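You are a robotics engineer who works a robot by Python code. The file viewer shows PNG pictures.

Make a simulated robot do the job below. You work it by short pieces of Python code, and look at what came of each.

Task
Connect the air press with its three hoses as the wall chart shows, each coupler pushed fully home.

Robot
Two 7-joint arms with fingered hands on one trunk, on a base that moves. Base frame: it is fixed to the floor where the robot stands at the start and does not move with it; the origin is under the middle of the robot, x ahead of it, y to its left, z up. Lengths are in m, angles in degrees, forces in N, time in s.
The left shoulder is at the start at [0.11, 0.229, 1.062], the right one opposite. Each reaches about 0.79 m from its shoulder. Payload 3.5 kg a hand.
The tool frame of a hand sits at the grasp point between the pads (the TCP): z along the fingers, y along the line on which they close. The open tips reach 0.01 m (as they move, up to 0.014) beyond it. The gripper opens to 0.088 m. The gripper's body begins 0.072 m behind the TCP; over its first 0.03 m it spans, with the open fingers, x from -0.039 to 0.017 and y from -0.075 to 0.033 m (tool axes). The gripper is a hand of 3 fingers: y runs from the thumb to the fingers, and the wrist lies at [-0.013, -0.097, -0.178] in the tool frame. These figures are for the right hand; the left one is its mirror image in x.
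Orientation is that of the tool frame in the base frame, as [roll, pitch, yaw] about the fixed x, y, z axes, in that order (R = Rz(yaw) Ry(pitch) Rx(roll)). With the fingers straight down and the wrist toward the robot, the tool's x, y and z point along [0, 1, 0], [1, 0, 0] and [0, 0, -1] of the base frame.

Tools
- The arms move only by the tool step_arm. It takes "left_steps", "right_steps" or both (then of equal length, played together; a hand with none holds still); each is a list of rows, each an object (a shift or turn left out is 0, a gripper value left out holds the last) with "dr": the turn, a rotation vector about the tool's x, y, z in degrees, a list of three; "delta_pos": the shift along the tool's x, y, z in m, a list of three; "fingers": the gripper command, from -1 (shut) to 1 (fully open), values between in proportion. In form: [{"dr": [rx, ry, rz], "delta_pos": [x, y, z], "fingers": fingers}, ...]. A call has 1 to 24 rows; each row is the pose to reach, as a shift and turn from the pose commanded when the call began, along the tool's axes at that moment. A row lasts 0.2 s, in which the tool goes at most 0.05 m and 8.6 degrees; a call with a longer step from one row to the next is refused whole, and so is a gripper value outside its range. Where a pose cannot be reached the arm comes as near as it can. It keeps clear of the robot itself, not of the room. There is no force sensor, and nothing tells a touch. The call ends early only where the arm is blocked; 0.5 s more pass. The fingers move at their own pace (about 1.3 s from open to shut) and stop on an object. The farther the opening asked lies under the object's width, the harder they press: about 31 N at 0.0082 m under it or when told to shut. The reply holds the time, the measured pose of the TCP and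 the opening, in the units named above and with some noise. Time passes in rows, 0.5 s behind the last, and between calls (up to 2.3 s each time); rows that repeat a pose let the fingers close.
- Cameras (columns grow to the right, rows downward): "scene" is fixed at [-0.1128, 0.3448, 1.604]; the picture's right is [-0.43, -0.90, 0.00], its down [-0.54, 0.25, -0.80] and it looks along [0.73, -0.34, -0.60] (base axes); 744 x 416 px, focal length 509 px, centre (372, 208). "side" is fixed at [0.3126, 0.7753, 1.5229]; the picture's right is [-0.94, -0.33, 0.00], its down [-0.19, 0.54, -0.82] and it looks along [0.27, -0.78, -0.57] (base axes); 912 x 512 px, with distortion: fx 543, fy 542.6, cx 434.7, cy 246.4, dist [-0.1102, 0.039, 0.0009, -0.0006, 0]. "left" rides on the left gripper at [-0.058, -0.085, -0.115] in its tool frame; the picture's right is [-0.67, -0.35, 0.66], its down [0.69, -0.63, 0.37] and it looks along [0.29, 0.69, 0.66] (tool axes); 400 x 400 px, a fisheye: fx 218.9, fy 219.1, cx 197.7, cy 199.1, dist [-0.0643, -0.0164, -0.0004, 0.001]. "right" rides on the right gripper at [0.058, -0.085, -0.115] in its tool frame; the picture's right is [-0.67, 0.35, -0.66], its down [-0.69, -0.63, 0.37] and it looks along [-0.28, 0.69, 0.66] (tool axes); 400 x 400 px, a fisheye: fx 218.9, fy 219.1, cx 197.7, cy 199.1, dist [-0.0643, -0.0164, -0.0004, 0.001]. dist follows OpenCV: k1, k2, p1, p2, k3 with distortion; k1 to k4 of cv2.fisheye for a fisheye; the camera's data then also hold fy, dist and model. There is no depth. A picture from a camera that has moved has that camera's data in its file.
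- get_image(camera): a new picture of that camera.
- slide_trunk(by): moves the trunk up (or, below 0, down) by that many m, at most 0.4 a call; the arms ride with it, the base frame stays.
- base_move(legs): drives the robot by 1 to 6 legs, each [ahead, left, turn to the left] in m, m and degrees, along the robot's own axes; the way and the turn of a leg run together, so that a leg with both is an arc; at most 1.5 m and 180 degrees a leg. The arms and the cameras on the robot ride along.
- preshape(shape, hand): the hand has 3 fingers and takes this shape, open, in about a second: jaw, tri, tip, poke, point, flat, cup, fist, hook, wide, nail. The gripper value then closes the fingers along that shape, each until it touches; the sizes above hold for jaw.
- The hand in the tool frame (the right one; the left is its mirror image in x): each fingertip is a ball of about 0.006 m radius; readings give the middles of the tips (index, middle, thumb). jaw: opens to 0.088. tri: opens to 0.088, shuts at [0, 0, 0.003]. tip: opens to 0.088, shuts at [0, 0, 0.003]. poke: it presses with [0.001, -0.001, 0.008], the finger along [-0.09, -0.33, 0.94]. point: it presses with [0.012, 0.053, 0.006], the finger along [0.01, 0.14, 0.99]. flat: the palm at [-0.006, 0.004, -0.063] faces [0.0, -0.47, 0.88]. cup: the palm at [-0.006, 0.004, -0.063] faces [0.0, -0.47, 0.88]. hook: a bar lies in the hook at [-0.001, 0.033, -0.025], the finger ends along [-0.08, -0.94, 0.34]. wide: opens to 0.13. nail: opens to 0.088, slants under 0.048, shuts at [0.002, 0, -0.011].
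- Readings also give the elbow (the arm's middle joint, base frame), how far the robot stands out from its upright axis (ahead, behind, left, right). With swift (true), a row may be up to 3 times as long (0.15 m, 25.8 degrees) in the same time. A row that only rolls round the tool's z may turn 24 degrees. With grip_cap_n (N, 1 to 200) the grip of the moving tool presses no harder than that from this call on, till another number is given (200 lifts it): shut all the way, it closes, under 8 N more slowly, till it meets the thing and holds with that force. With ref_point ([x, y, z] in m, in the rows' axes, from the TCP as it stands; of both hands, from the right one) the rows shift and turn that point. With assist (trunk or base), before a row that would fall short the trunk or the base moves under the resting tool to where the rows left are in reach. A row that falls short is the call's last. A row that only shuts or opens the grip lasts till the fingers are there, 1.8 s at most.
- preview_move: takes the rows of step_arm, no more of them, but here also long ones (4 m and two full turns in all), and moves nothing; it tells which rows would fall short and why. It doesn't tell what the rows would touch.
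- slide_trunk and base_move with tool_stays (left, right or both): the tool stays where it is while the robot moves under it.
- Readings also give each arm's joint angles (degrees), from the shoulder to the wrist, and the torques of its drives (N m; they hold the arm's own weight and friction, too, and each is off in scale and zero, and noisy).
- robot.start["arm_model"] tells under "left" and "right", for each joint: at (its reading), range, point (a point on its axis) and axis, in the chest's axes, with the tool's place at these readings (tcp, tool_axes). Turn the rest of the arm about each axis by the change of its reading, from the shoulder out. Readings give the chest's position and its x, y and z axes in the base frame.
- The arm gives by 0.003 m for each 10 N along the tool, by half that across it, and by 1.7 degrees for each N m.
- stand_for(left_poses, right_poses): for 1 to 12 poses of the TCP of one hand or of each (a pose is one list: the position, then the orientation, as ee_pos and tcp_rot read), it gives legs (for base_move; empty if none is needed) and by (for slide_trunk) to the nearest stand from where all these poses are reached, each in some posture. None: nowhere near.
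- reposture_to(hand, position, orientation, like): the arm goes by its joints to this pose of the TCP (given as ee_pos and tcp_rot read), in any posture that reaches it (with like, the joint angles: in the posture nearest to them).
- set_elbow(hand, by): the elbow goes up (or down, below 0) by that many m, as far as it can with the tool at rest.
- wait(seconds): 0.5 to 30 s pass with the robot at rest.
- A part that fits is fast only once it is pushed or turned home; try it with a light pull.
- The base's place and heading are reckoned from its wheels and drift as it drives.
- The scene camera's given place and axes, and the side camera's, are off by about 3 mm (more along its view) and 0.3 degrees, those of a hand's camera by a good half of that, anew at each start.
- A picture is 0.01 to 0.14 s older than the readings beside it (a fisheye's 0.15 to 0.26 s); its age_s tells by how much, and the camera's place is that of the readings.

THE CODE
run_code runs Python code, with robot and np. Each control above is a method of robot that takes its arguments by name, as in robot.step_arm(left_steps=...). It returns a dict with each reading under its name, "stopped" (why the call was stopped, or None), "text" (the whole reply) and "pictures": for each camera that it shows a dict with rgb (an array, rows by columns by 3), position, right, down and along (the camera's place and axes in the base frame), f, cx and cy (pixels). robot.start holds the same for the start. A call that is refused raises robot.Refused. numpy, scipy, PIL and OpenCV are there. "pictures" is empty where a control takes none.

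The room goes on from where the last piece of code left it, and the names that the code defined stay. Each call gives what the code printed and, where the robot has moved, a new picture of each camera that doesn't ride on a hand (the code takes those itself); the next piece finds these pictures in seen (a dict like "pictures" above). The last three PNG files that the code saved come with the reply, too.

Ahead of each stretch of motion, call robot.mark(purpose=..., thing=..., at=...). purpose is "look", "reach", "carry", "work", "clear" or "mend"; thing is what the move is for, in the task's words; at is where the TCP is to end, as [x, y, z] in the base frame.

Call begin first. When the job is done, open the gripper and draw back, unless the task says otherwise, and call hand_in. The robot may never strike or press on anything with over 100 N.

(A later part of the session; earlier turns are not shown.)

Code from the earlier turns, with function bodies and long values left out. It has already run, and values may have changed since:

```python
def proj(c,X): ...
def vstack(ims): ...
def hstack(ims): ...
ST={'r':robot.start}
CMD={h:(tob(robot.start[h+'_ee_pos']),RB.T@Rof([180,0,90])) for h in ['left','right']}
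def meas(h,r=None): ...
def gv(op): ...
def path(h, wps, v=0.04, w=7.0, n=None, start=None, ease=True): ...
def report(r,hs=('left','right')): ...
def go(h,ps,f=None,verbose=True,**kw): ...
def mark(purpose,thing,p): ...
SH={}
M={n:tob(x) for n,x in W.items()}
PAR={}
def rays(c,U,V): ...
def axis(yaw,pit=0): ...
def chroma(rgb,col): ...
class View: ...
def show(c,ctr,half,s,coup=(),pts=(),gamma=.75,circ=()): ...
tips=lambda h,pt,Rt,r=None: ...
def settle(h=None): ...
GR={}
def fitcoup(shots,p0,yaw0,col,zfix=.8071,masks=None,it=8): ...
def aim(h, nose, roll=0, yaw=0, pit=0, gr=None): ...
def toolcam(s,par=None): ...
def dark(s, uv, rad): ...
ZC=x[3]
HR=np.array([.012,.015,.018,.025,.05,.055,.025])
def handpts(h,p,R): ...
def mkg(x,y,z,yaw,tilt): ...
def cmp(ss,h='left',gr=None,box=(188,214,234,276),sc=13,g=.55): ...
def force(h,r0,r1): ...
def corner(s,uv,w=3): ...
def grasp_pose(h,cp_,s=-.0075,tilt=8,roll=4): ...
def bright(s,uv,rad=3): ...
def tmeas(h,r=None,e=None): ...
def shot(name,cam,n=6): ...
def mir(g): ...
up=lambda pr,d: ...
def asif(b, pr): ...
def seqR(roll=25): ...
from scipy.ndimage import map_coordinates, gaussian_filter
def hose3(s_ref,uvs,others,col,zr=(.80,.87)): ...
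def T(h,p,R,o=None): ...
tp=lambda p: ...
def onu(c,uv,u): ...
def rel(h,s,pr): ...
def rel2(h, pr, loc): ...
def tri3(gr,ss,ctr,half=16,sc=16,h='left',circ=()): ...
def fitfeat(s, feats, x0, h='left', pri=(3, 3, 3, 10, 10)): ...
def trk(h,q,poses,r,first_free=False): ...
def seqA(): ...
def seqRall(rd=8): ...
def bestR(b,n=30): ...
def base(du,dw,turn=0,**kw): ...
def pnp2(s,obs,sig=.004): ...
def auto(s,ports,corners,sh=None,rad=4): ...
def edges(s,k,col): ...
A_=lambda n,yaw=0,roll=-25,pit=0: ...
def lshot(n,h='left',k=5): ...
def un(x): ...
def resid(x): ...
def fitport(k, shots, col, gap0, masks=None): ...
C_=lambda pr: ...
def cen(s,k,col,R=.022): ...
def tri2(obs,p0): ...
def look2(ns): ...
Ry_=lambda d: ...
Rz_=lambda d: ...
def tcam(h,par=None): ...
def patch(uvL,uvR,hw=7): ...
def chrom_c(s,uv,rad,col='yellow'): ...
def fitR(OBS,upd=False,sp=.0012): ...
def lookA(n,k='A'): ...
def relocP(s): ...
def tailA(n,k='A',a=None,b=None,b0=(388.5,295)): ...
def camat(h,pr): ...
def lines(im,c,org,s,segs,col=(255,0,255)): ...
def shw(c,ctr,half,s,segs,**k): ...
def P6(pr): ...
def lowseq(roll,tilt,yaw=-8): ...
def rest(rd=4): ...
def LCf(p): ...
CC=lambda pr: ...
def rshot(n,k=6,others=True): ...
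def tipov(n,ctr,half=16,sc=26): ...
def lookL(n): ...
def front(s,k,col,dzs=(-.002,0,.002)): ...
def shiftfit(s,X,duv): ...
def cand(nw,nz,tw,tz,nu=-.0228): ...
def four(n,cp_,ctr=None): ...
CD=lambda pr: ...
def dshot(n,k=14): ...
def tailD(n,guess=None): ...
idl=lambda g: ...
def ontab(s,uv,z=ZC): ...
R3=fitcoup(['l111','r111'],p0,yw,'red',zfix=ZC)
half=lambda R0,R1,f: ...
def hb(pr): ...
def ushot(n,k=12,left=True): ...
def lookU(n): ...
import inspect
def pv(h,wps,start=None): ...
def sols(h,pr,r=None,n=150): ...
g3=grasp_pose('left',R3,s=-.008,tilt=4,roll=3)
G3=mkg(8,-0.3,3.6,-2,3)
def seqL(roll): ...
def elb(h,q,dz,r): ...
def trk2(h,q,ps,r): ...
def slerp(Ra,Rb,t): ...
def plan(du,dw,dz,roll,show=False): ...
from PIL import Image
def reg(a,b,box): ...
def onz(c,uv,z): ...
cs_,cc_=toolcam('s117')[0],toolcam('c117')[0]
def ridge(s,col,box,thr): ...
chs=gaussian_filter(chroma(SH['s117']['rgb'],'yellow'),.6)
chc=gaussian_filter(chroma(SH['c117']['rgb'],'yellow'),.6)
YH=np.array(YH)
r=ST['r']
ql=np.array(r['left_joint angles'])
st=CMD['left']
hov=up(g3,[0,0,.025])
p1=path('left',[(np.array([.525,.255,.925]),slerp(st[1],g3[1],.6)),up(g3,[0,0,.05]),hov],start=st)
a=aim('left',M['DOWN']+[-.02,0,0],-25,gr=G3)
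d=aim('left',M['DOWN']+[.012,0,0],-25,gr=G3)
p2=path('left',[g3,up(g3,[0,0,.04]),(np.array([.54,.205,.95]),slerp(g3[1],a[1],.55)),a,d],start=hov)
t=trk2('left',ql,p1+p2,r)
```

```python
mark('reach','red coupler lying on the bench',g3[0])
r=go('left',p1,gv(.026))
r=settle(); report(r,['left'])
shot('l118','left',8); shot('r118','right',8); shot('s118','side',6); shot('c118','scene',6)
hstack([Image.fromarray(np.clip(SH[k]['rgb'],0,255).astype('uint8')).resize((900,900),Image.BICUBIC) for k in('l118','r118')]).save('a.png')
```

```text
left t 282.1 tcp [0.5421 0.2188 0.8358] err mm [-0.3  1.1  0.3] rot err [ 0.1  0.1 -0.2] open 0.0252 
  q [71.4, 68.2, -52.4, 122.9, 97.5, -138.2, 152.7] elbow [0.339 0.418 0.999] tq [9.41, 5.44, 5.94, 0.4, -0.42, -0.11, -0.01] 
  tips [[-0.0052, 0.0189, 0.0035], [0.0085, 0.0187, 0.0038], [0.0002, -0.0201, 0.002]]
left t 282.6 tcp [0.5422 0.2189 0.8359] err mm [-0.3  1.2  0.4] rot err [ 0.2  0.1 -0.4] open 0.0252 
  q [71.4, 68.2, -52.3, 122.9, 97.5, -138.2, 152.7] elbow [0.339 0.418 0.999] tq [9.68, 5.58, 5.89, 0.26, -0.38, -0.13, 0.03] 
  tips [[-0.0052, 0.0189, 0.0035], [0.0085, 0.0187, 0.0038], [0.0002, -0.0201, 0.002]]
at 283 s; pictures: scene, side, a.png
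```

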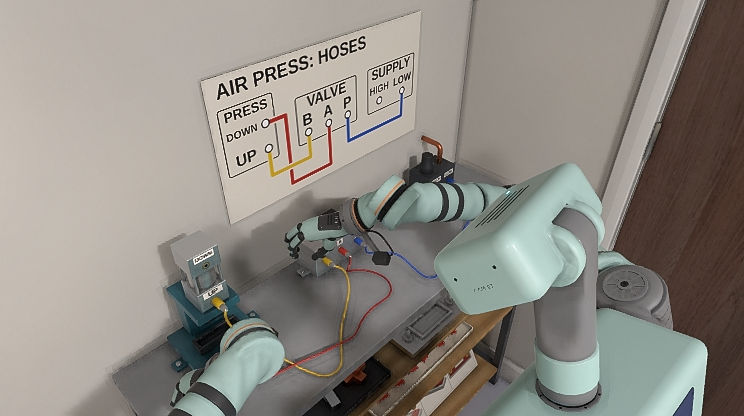

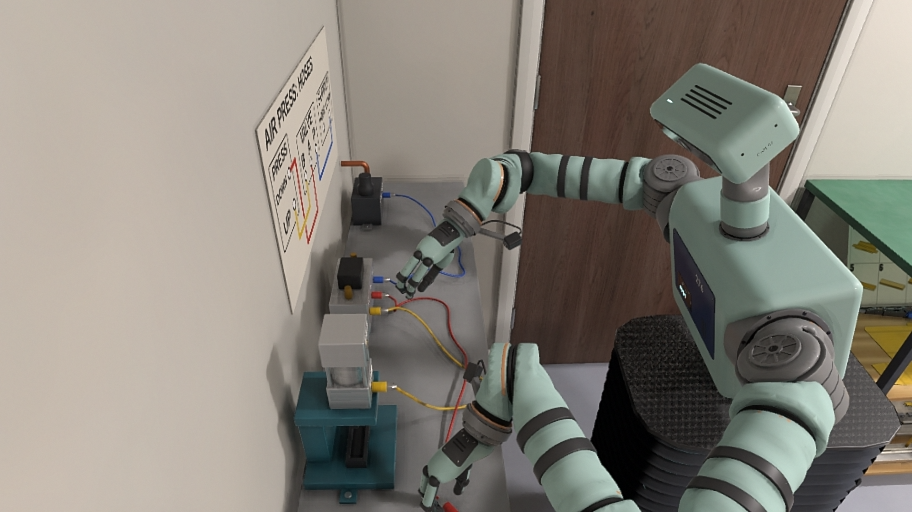

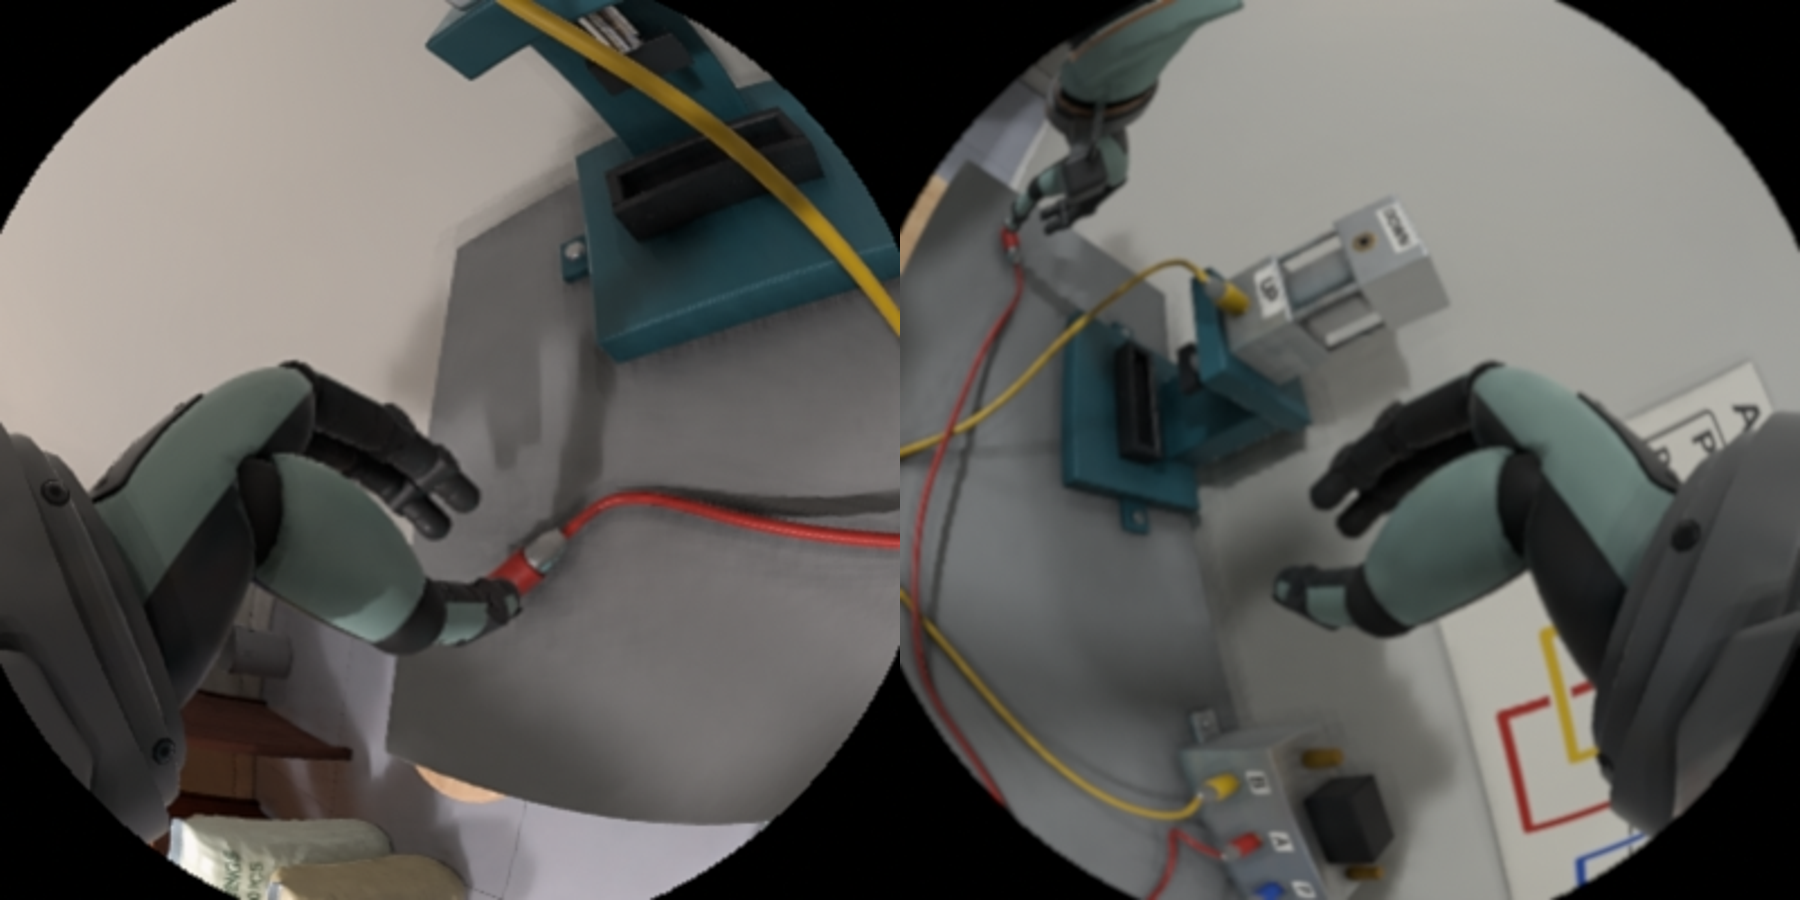

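```python
print({k:np.round(v,4) for k,v in M.items()})
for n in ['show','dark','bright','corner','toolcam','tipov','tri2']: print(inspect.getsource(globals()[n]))
for s in ['l117','l118','r117','r118']: PAR['shot'+s]=np.zeros(6)
for s in ['l117','l118','r117']:
    c=toolcam(s)[0]; print(s,{k:proj(c,M[k])[0].round(1).tolist() for k in M if 0<proj(c,M[k])[0].min() and proj(c,M[k])[0].max()<400})
hstack([show(toolcam('l118')[0],R3[0],30,11,[R3],gamma=.7),show(toolcam('l117')[0],R3[0],22,15,[R3],gamma=.7),show(toolcam('r117')[0],R3[0],16,20,[R3],gamma=.7)]).save('a.png')
```

```text
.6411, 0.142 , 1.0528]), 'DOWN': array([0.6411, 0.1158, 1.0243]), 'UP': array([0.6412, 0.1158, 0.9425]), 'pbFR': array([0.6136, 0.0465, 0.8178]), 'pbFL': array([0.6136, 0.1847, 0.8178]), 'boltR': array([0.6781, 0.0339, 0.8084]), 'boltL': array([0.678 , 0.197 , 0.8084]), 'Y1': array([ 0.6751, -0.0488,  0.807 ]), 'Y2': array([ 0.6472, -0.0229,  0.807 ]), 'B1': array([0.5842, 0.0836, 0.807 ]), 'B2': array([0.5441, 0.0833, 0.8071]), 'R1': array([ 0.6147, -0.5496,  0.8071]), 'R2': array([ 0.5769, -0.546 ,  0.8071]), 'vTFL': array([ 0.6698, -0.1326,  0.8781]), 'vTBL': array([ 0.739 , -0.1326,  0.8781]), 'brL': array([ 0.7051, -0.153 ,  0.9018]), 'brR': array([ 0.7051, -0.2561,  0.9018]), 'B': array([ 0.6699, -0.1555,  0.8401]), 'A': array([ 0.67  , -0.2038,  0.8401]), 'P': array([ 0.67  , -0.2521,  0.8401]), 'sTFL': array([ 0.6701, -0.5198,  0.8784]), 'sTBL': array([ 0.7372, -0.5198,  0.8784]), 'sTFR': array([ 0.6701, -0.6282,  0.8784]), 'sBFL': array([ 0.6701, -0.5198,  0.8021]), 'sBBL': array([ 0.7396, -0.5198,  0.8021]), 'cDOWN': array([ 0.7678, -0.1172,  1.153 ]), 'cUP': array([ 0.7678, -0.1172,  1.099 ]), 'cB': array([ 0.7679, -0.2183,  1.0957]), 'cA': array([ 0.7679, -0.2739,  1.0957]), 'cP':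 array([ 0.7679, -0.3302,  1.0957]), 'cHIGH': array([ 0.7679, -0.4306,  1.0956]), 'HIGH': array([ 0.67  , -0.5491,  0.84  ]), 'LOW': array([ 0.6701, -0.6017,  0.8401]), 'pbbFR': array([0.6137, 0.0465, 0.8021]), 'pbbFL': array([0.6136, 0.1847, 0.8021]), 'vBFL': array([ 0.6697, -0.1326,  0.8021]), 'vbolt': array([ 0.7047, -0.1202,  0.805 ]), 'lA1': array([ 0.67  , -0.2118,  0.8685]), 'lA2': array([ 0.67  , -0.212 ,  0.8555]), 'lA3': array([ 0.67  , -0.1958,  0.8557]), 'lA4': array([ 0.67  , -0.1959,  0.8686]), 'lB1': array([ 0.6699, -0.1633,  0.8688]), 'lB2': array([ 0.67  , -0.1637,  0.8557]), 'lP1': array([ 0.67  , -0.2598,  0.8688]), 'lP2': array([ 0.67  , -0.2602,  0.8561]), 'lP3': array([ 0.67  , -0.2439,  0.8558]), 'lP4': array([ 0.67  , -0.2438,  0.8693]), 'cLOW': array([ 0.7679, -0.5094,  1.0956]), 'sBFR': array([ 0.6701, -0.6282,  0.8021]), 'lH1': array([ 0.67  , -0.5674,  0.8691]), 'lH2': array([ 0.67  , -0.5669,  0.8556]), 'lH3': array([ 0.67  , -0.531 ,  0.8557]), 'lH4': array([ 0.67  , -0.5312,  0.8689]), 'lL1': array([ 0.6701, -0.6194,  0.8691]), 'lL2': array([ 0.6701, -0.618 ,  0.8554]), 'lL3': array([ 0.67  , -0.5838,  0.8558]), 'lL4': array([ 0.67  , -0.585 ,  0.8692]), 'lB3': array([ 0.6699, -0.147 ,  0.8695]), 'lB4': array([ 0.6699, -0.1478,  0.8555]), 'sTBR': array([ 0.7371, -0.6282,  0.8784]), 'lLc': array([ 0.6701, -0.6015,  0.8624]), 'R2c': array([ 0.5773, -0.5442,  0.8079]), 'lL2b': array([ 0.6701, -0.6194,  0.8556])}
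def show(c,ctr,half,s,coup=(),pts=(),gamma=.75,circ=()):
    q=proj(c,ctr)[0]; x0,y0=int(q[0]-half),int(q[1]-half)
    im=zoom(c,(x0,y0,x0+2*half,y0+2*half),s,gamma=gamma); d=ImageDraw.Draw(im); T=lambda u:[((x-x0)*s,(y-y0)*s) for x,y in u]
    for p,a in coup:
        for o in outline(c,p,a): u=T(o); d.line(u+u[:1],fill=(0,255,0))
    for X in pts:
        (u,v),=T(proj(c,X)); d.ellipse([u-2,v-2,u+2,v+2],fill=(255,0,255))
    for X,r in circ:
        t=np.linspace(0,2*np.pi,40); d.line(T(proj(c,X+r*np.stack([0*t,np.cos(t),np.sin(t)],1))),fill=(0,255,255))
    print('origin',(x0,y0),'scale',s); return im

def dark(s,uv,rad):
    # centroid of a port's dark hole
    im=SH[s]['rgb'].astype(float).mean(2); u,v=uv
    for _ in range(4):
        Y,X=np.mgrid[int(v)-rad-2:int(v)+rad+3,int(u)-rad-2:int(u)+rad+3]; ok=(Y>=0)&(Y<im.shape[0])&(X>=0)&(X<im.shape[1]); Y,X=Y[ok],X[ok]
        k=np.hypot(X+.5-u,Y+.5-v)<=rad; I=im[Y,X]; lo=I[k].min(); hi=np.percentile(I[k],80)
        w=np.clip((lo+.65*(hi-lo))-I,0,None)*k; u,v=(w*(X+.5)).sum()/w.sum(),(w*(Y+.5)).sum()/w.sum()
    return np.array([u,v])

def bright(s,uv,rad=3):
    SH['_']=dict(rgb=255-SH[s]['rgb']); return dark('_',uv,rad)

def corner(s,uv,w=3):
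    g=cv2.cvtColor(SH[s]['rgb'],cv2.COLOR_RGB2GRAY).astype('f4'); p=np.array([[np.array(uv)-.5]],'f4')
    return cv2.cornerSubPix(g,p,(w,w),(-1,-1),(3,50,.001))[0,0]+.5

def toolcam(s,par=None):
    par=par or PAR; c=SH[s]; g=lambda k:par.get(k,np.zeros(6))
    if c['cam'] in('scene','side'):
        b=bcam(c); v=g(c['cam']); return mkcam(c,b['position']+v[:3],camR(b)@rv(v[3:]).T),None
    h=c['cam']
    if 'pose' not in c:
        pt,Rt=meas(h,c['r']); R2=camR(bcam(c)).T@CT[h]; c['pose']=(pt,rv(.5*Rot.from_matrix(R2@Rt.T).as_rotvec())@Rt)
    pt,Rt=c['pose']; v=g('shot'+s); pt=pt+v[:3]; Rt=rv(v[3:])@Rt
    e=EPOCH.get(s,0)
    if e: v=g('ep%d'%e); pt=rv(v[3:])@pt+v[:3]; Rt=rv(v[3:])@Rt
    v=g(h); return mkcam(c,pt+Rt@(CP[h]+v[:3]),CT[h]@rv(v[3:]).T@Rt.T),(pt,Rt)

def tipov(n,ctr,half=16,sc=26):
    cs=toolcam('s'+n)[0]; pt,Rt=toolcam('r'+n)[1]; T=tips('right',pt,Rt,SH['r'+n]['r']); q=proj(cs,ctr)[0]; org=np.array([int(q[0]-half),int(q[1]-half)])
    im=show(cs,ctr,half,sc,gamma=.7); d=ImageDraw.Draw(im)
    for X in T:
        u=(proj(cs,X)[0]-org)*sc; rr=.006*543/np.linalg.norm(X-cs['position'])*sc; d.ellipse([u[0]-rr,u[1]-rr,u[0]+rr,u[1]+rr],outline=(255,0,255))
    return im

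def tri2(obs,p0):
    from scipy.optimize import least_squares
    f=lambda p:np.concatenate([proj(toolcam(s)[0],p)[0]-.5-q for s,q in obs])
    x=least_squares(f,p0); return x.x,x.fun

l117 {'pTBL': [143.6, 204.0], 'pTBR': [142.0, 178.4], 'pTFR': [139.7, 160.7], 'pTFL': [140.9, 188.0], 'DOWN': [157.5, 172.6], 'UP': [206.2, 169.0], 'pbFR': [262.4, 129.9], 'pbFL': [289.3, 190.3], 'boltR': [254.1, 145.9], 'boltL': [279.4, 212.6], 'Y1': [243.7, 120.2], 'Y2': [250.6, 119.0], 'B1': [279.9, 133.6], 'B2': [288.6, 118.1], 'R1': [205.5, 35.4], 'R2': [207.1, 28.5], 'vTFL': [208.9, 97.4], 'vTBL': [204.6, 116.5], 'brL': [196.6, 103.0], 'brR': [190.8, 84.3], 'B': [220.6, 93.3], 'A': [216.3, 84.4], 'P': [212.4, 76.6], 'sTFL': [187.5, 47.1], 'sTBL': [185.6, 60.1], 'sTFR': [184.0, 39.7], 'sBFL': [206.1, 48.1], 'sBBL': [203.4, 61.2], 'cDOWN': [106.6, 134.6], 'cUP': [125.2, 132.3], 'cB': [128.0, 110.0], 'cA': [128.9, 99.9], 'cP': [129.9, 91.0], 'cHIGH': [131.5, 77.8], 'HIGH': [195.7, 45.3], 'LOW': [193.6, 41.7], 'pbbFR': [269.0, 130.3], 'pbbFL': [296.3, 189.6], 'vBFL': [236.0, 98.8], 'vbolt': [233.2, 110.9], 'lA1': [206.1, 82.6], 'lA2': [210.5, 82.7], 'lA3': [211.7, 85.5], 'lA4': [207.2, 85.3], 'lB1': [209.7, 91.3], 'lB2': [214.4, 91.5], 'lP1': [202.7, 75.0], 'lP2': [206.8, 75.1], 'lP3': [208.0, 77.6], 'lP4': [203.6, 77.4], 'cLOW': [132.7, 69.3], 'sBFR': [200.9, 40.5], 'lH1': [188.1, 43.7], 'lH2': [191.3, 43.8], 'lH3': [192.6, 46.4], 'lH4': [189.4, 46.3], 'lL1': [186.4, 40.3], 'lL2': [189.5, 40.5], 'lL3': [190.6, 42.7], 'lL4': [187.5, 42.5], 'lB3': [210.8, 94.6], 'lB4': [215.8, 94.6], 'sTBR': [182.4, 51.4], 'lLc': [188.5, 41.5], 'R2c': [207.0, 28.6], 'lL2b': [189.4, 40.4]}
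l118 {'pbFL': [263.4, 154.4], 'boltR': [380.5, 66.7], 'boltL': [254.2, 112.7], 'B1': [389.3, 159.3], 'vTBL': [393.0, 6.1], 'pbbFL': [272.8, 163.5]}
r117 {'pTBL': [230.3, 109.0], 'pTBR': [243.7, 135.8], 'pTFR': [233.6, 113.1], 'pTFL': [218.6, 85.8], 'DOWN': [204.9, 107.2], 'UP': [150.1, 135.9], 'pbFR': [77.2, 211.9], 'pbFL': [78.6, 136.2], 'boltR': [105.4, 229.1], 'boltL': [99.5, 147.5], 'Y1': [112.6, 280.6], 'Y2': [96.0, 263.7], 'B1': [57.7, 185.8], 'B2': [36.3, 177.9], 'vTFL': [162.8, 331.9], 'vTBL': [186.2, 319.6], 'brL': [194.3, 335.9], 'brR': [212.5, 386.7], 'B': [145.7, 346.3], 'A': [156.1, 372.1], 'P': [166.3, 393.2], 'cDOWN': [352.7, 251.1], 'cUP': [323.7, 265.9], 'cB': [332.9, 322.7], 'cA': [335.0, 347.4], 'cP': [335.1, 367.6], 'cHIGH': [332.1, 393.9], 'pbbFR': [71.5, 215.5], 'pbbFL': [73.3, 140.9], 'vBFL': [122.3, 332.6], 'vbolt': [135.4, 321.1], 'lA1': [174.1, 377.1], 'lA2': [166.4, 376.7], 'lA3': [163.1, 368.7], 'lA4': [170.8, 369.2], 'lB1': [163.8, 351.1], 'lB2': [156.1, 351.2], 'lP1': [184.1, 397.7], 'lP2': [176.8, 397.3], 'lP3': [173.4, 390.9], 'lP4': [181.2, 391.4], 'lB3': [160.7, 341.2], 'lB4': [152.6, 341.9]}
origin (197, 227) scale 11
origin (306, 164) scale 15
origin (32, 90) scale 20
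at 283 s; pictures: a.png
```

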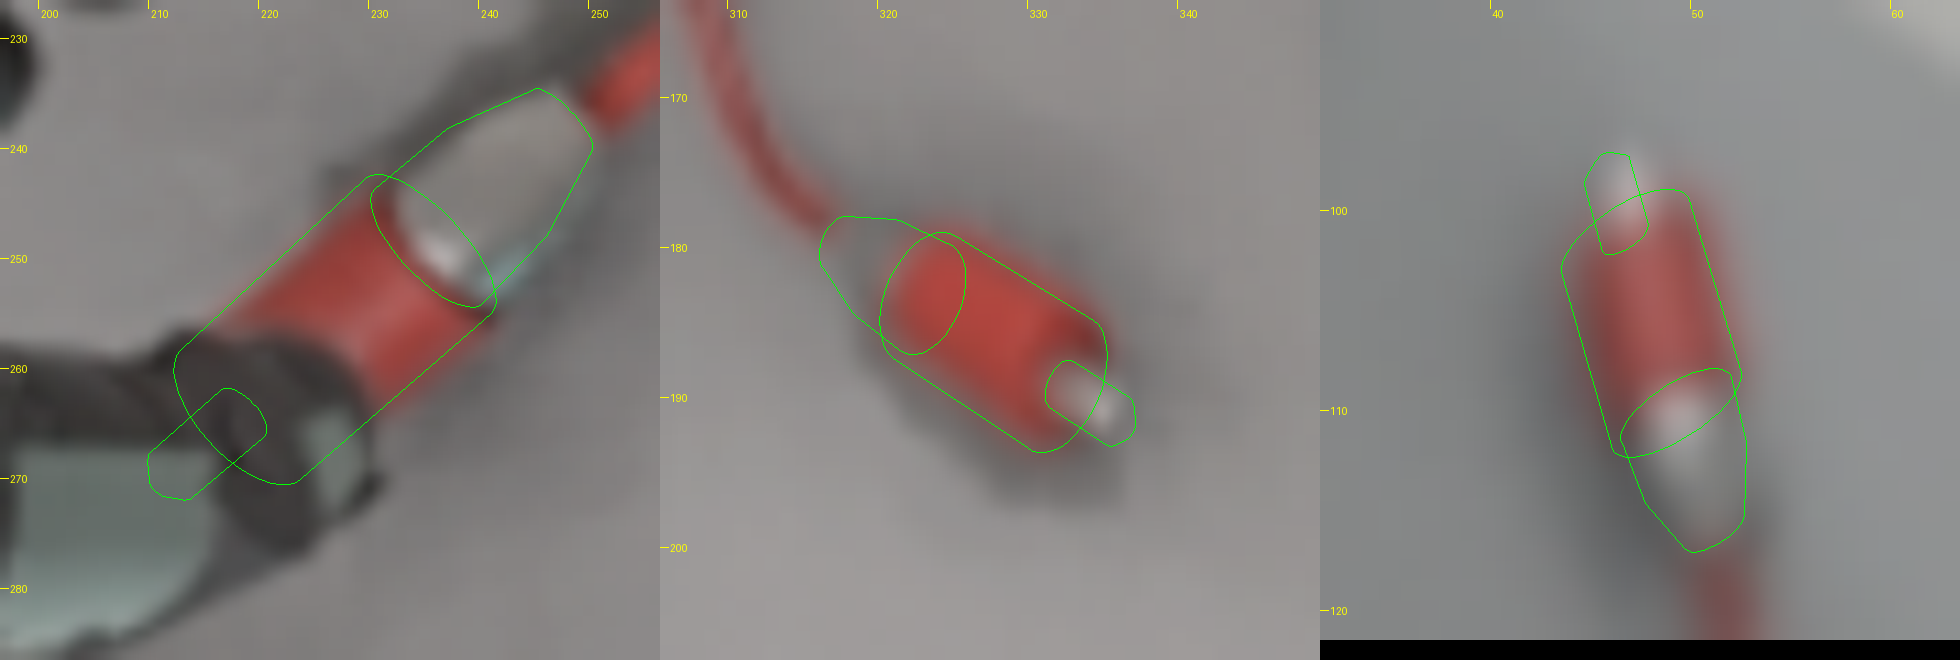

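```python
obs={'DOWN':(dark('r117',(206,107.3),2),.3),'boltR':(bright('r117',(104.5,229.5),2),.5),'cDOWN':(bright('r117',(352.7,251),3),.6),'pTBR':(corner('r117',(243.7,135.8)),.6),'pTFL':(corner('r117',(218.6,86.5)),.8)}
print(obs)
ims=[show(toolcam('r117')[0],M[k],12,14,pts=[M[k]],gamma=.7) for k in ['DOWN','boltR','pTBR','pTFL','pbFR']]
ims2=[show(toolcam('l118')[0],M[k],12,14,pts=[M[k]],gamma=.6) for k in ['boltL','pbFL','pbbFL']]+[show(toolcam('l117')[0],M[k],12,14,pts=[M[k]],gamma=.7) for k in ['boltL','cUP']]
vstack([hstack(ims),hstack(ims2)]).save('a.png')
```

```text
{'DOWN': (array([206.1212, 107.7606]), 0.3), 'boltR': (array([106.1225, 230.7227]), 0.5), 'cDOWN': (array([358.4345, 251.6559]), 0.6), 'pTBR': (array([244.6025, 135.7906], dtype=float32), 0.6), 'pTFL': (array([218.6,  86.5], dtype=float32), 0.8)}
origin (192, 95) scale 14
origin (93, 217) scale 14
origin (231, 123) scale 14
origin (206, 73) scale 14
origin (65, 199) scale 14
origin (242, 100) scale 14
origin (251, 142) scale 14
origin (260, 151) scale 14
origin (267, 200) scale 14
origin (113, 120) scale 14
at 283 s; pictures: a.png
```

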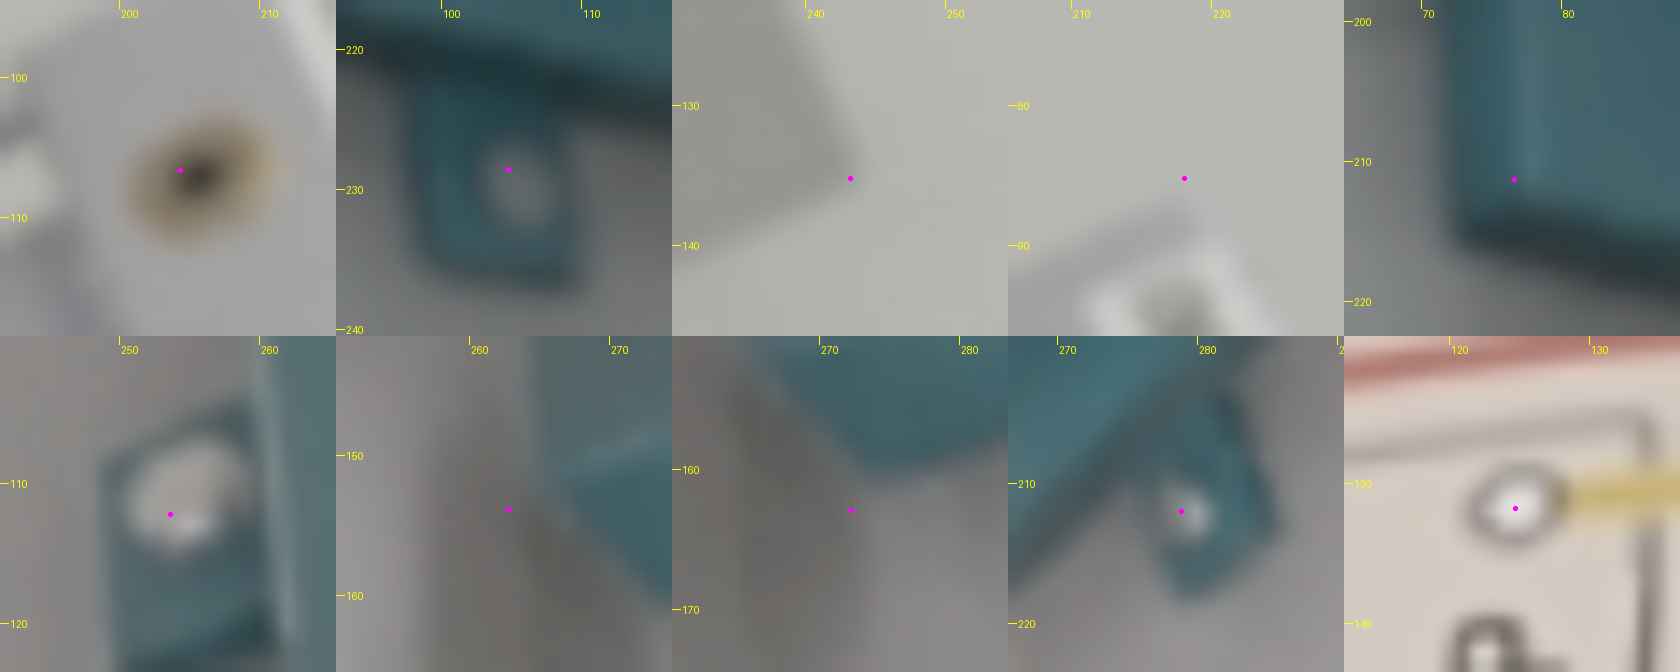

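```python
pnp2('r117',{'DOWN':(np.array([206.2,107.7]),.3),'boltR':(np.array([106.1,230.5]),.5),'pTBR':(np.array([244.8,136.0]),.6),'pTFL':(np.array([218.8,86.9]),.8),'pbFR':(np.array([78.3,212.8]),.8)})
pnp2('l118',{'boltL':(np.array([255.3,111.2]),.5),'pbFL':(np.array([265.6,152.4]),1.),'pbbFL':(np.array([274.7,162.0]),1.)})
pnp2('l117',{'boltL':(np.array([279.6,212.7]),.5),'cUP':(bright('l117',(125.3,132.2),2),.4),'cDOWN':(bright('l117',(106.6,134.6),2),.4),'cB':(bright('l117',(128,110),2),.5)})
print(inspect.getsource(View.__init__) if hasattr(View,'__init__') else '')
PAR['shotl118b']=PAR['shotl118']; PAR['shotl118']=np.zeros(6)
mk=np.ones((400,400),bool); yy,xx=np.mgrid[:400,:400]; mk[(yy>254)&(xx<232)&(yy>254+np.clip(xx-222,0,20)*.6)]=False
try:
    R3b=fitcoup(['l118'],R3[0],126.5,'red',zfix=ZC,masks={'l118':mk})
    show(toolcam('l118')[0],R3[0],30,14,[R3b],gamma=.7).save('a.png')
except Exception as e: print('ERR',e)
```

```text
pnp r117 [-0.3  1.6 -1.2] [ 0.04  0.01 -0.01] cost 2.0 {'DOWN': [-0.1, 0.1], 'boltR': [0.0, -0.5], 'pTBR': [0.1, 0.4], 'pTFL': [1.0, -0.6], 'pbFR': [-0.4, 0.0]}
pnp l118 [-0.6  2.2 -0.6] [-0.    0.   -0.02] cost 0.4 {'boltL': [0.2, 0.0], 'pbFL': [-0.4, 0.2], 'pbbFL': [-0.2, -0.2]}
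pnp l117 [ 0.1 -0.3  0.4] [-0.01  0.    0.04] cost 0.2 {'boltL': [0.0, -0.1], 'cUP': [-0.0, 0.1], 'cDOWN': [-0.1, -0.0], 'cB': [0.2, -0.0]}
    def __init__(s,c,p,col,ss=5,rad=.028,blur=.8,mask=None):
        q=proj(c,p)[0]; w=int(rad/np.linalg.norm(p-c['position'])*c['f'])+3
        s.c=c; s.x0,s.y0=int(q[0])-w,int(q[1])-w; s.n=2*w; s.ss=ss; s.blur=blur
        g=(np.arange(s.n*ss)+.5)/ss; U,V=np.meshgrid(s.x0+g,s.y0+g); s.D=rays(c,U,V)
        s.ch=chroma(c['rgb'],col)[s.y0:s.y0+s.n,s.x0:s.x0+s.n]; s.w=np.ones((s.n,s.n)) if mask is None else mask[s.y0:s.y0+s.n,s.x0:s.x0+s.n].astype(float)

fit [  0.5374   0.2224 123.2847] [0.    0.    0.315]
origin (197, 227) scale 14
at 283 s; pictures: a.png
```

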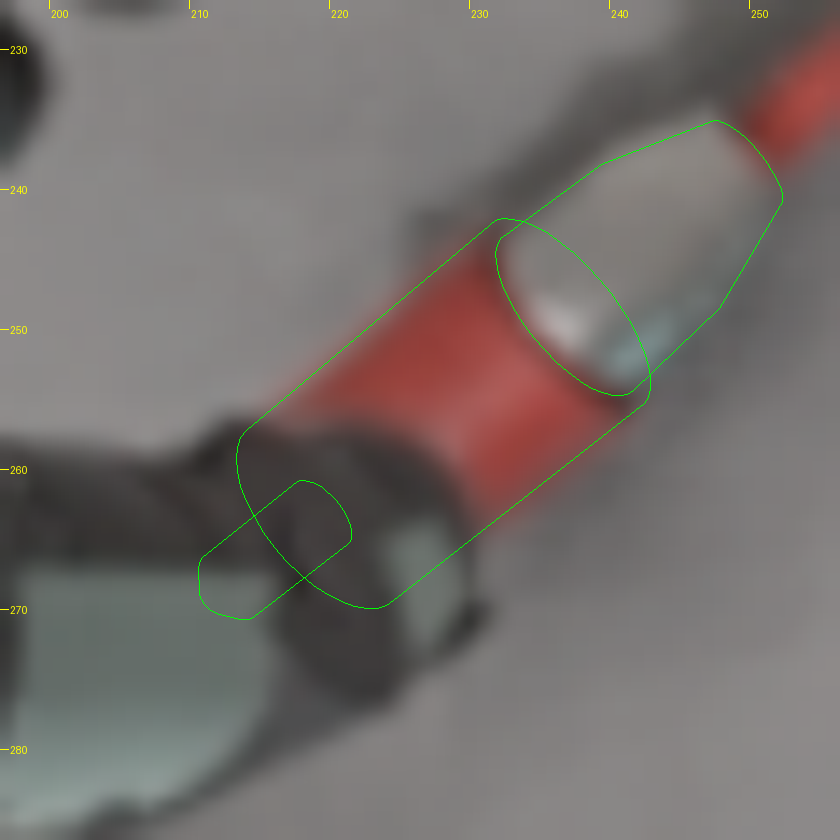

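```python
R3c=(np.array([.5373,.2226,ZC]),axis(125.5))
g3=grasp_pose('left',R3c,s=-.0085,tilt=4.5,roll=3); g3[0][2]=.8105
r0=ST['r']
G3c=rel2('left',g3,np.zeros(3))
mark('reach','red coupler lying on the bench',g3[0])
r=go('left',path('left',[G3c],v=.008),gv(.026))
RH=r0; RG=r
force('left',r0,r); print('target',g3[0],'tips',tips('left',*meas('left')).round(4))
shot('l119','left',6); PAR['shotl119']=np.zeros(6); shot('r119','right',6); PAR['shotr119']=PAR['shotr117']
hstack([show(toolcam('l119')[0],R3c[0],36,12,[R3c],gamma=.6),show(toolcam('r119')[0],R3c[0],18,24,[R3c],gamma=.7)]).save('a.png')
```

```text
left t 284.0 tcp [0.5439 0.217  0.8113] err mm [0.8 2.1 1.2] rot err [-0.3  0.1 -0.3] open 0.0252 
  q [68.0, 66.2, -52.8, 121.9, 91.5, -135.5, 150.5] elbow [0.338 0.418 0.98 ] tq [9.62, 5.71, 5.59, 0.73, -0.33, -0.09, 0.0] 
  tips [[-0.0052, 0.0189, 0.0035], [0.0085, 0.0187, 0.0038], [0.0002, -0.0201, 0.002]]
dtau [-0.06  0.13 -0.3   0.47  0.05  0.04 -0.03] force at tcp [ 1.2  0.2 -0.7] resid [-0.12  0.2  -0.34  0.17 -0.08  0.01 -0.01] wrench [ 2.04 -0.75  0.31  0.14  0.34  0.23]
target [0.5429 0.2161 0.8105] tips [[0.5623 0.2241 0.8084]
 [0.5542 0.2351 0.809 ]
 [0.5275 0.2057 0.8083]]
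origin (168, 217) scale 12
origin (30, 88) scale 24
at 284 s; pictures: scene, side, a.png
```

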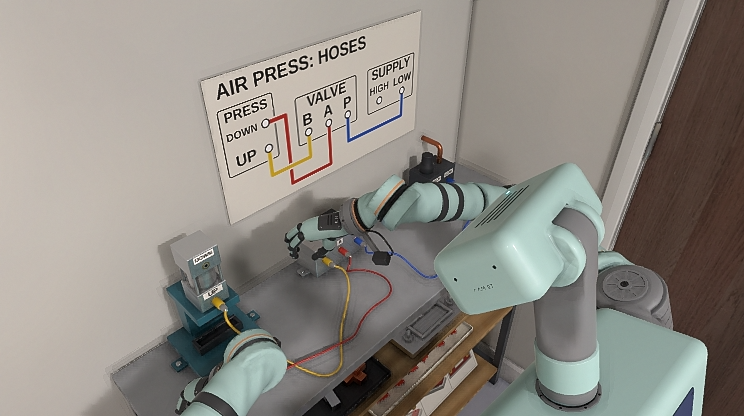

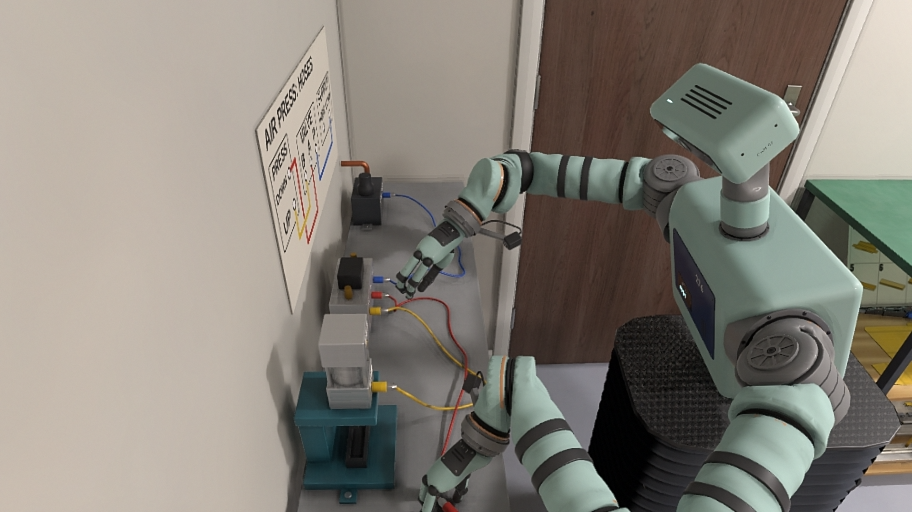

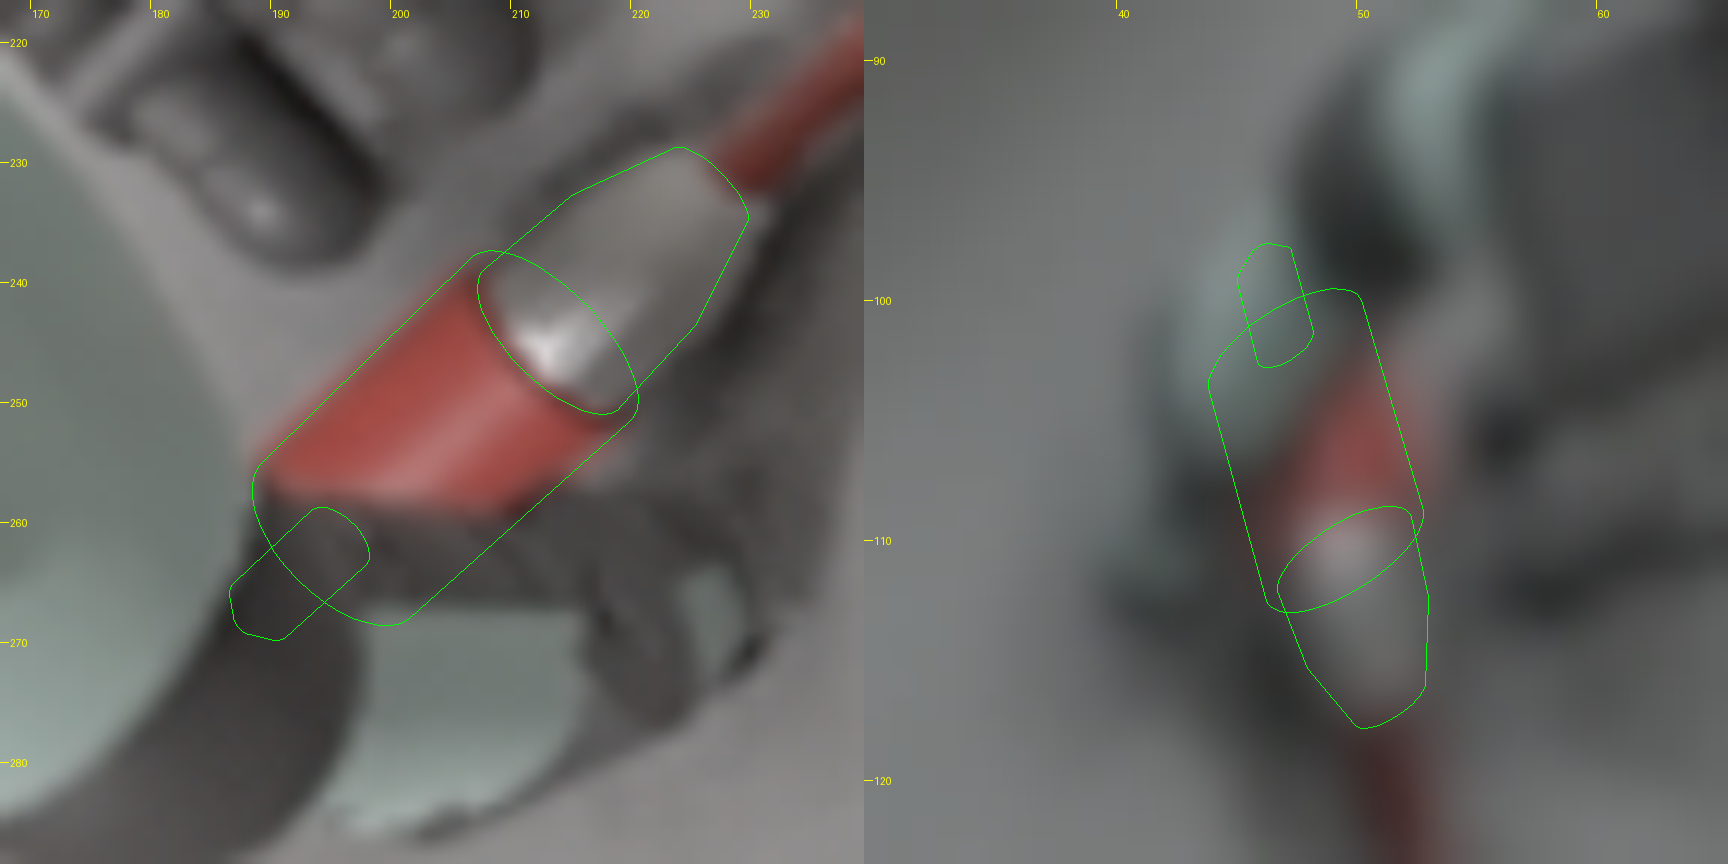

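```python
g3[0][2]=.8103
G3d=rel2('left',g3,np.zeros(3))
r=go('left',[G3d,G3d,G3d],[gv(.026),gv(.026),-1],grip_cap_n=5)
force('left',RG,r); print('tips',tips('left',*meas('left')).round(4))
shot('l120','left',6); PAR['shotl120']=np.zeros(6)
G3=mkg(8.5,-0.5,3.2,-3,4.5)
cmp(['l120'],'left',G3,box=(180,212,240,278),sc=14).save('a.png')
```

```text
left t 285.9 tcp [0.543  0.2142 0.8112] err mm [0.9 0.1 2.1] rot err [-0.   0.  -0.1] open 0.0063 
  q [68.7, 65.9, -53.6, 121.8, 92.2, -136.5, 151.4] elbow [0.34  0.418 0.982] tq [8.11, 5.2, 4.85, 0.2, -0.37, -0.09, 0.01] 
  tips [[-0.0048, 0.0087, 0.0042], [0.0093, 0.009, 0.0029], [0.0006, -0.0129, 0.0029]]
dtau [-1.51 -0.51 -0.74 -0.53 -0.04  0.    0.01] force at tcp [-1.6 -0.9  3. ] resid [-0.52 -0.6  -0.03  0.1  -0.04 -0.03  0.  ] wrench [-1.55  0.34  3.79 -0.27  0.11 -0.09]
tips [[0.5528 0.2158 0.8071]
 [0.5448 0.2272 0.8096]
 [0.5322 0.2074 0.8076]]
at 286 s; pictures: scene, side, a.png
```

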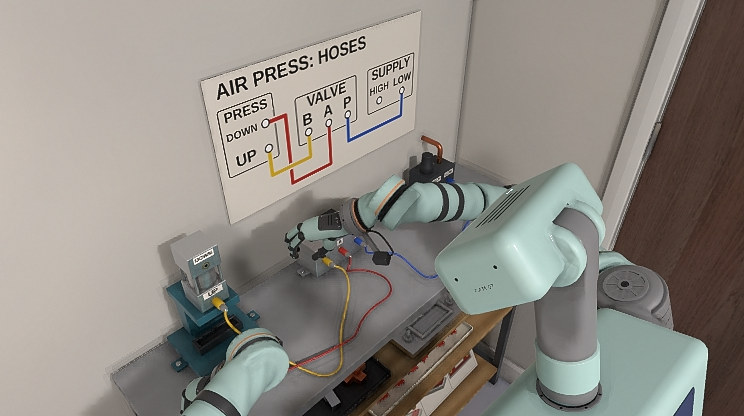

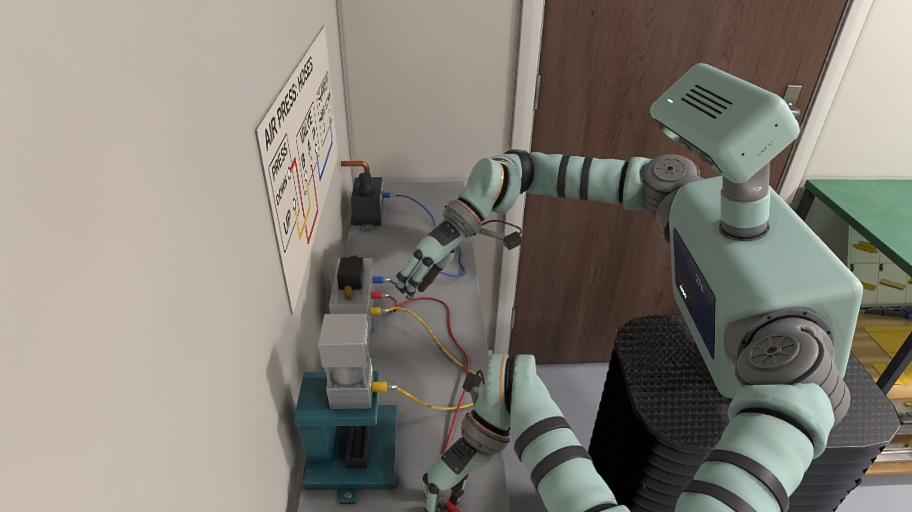

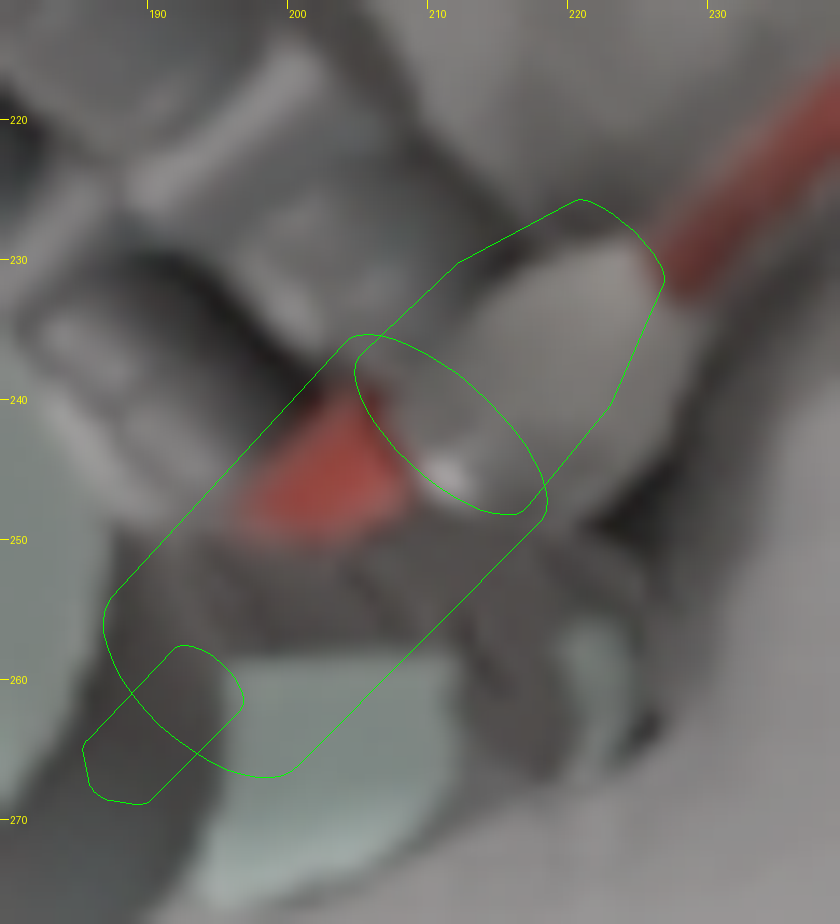

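```python
mark('carry','red coupler to DOWN',M['DOWN']-[.03,0,-.003])
c0=CMD['left']
r=go('left',[up(c0,[0,0,z]) for z in (.003,.009,.017,.024,.028)],-1,grip_cap_n=6)
shot('l121','left',4); PAR['shotl121']=np.zeros(6); shot('r121','right',4); PAR['shotr121']=PAR['shotr117']; shot('s121','side',3)
for k in ['l60','l61','l62']:
    if k in SH: print(k,SH[k]['r']['left_fingertips'],SH[k]['r']['left_opening'])
hstack([cmp(['l121'],'left',G3,box=(180,212,240,278),sc=13),cmp(['l61'],'left',GR['left'],box=(180,212,240,278),sc=13)]).save('a.png')
```

```text
left t 287.2 tcp [0.5425 0.2139 0.8382] err mm [ 0.4 -0.1  1.1] rot err [ 0.1 -0.  -0.2] open 0.0065 
  q [71.5, 67.0, -52.6, 122.4, 98.0, -139.9, 153.2] elbow [0.344 0.415 0.997] tq [9.97, 5.41, 5.85, 0.29, -0.42, -0.18, 0.04] 
  tips [[-0.0048, 0.0087, 0.0042], [0.0087, 0.01, 0.0032], [0.0009, -0.0125, 0.0033]]
l60 [[-0.0051, 0.0105, 0.0024], [0.0089, 0.011, 0.0032], [0.0018, -0.0108, 0.0029]] 0.008
l61 [[-0.0043, 0.0087, 0.0034], [0.0089, 0.011, 0.0032], [0.0018, -0.0108, 0.0029]] 0.0084
l62 [[-0.0071, 0.01, 0.0027], [0.0087, 0.0096, 0.0021], [-0.0012, -0.0103, 0.0027]] 0.0079
at 287 s; pictures: scene, side, a.png
```

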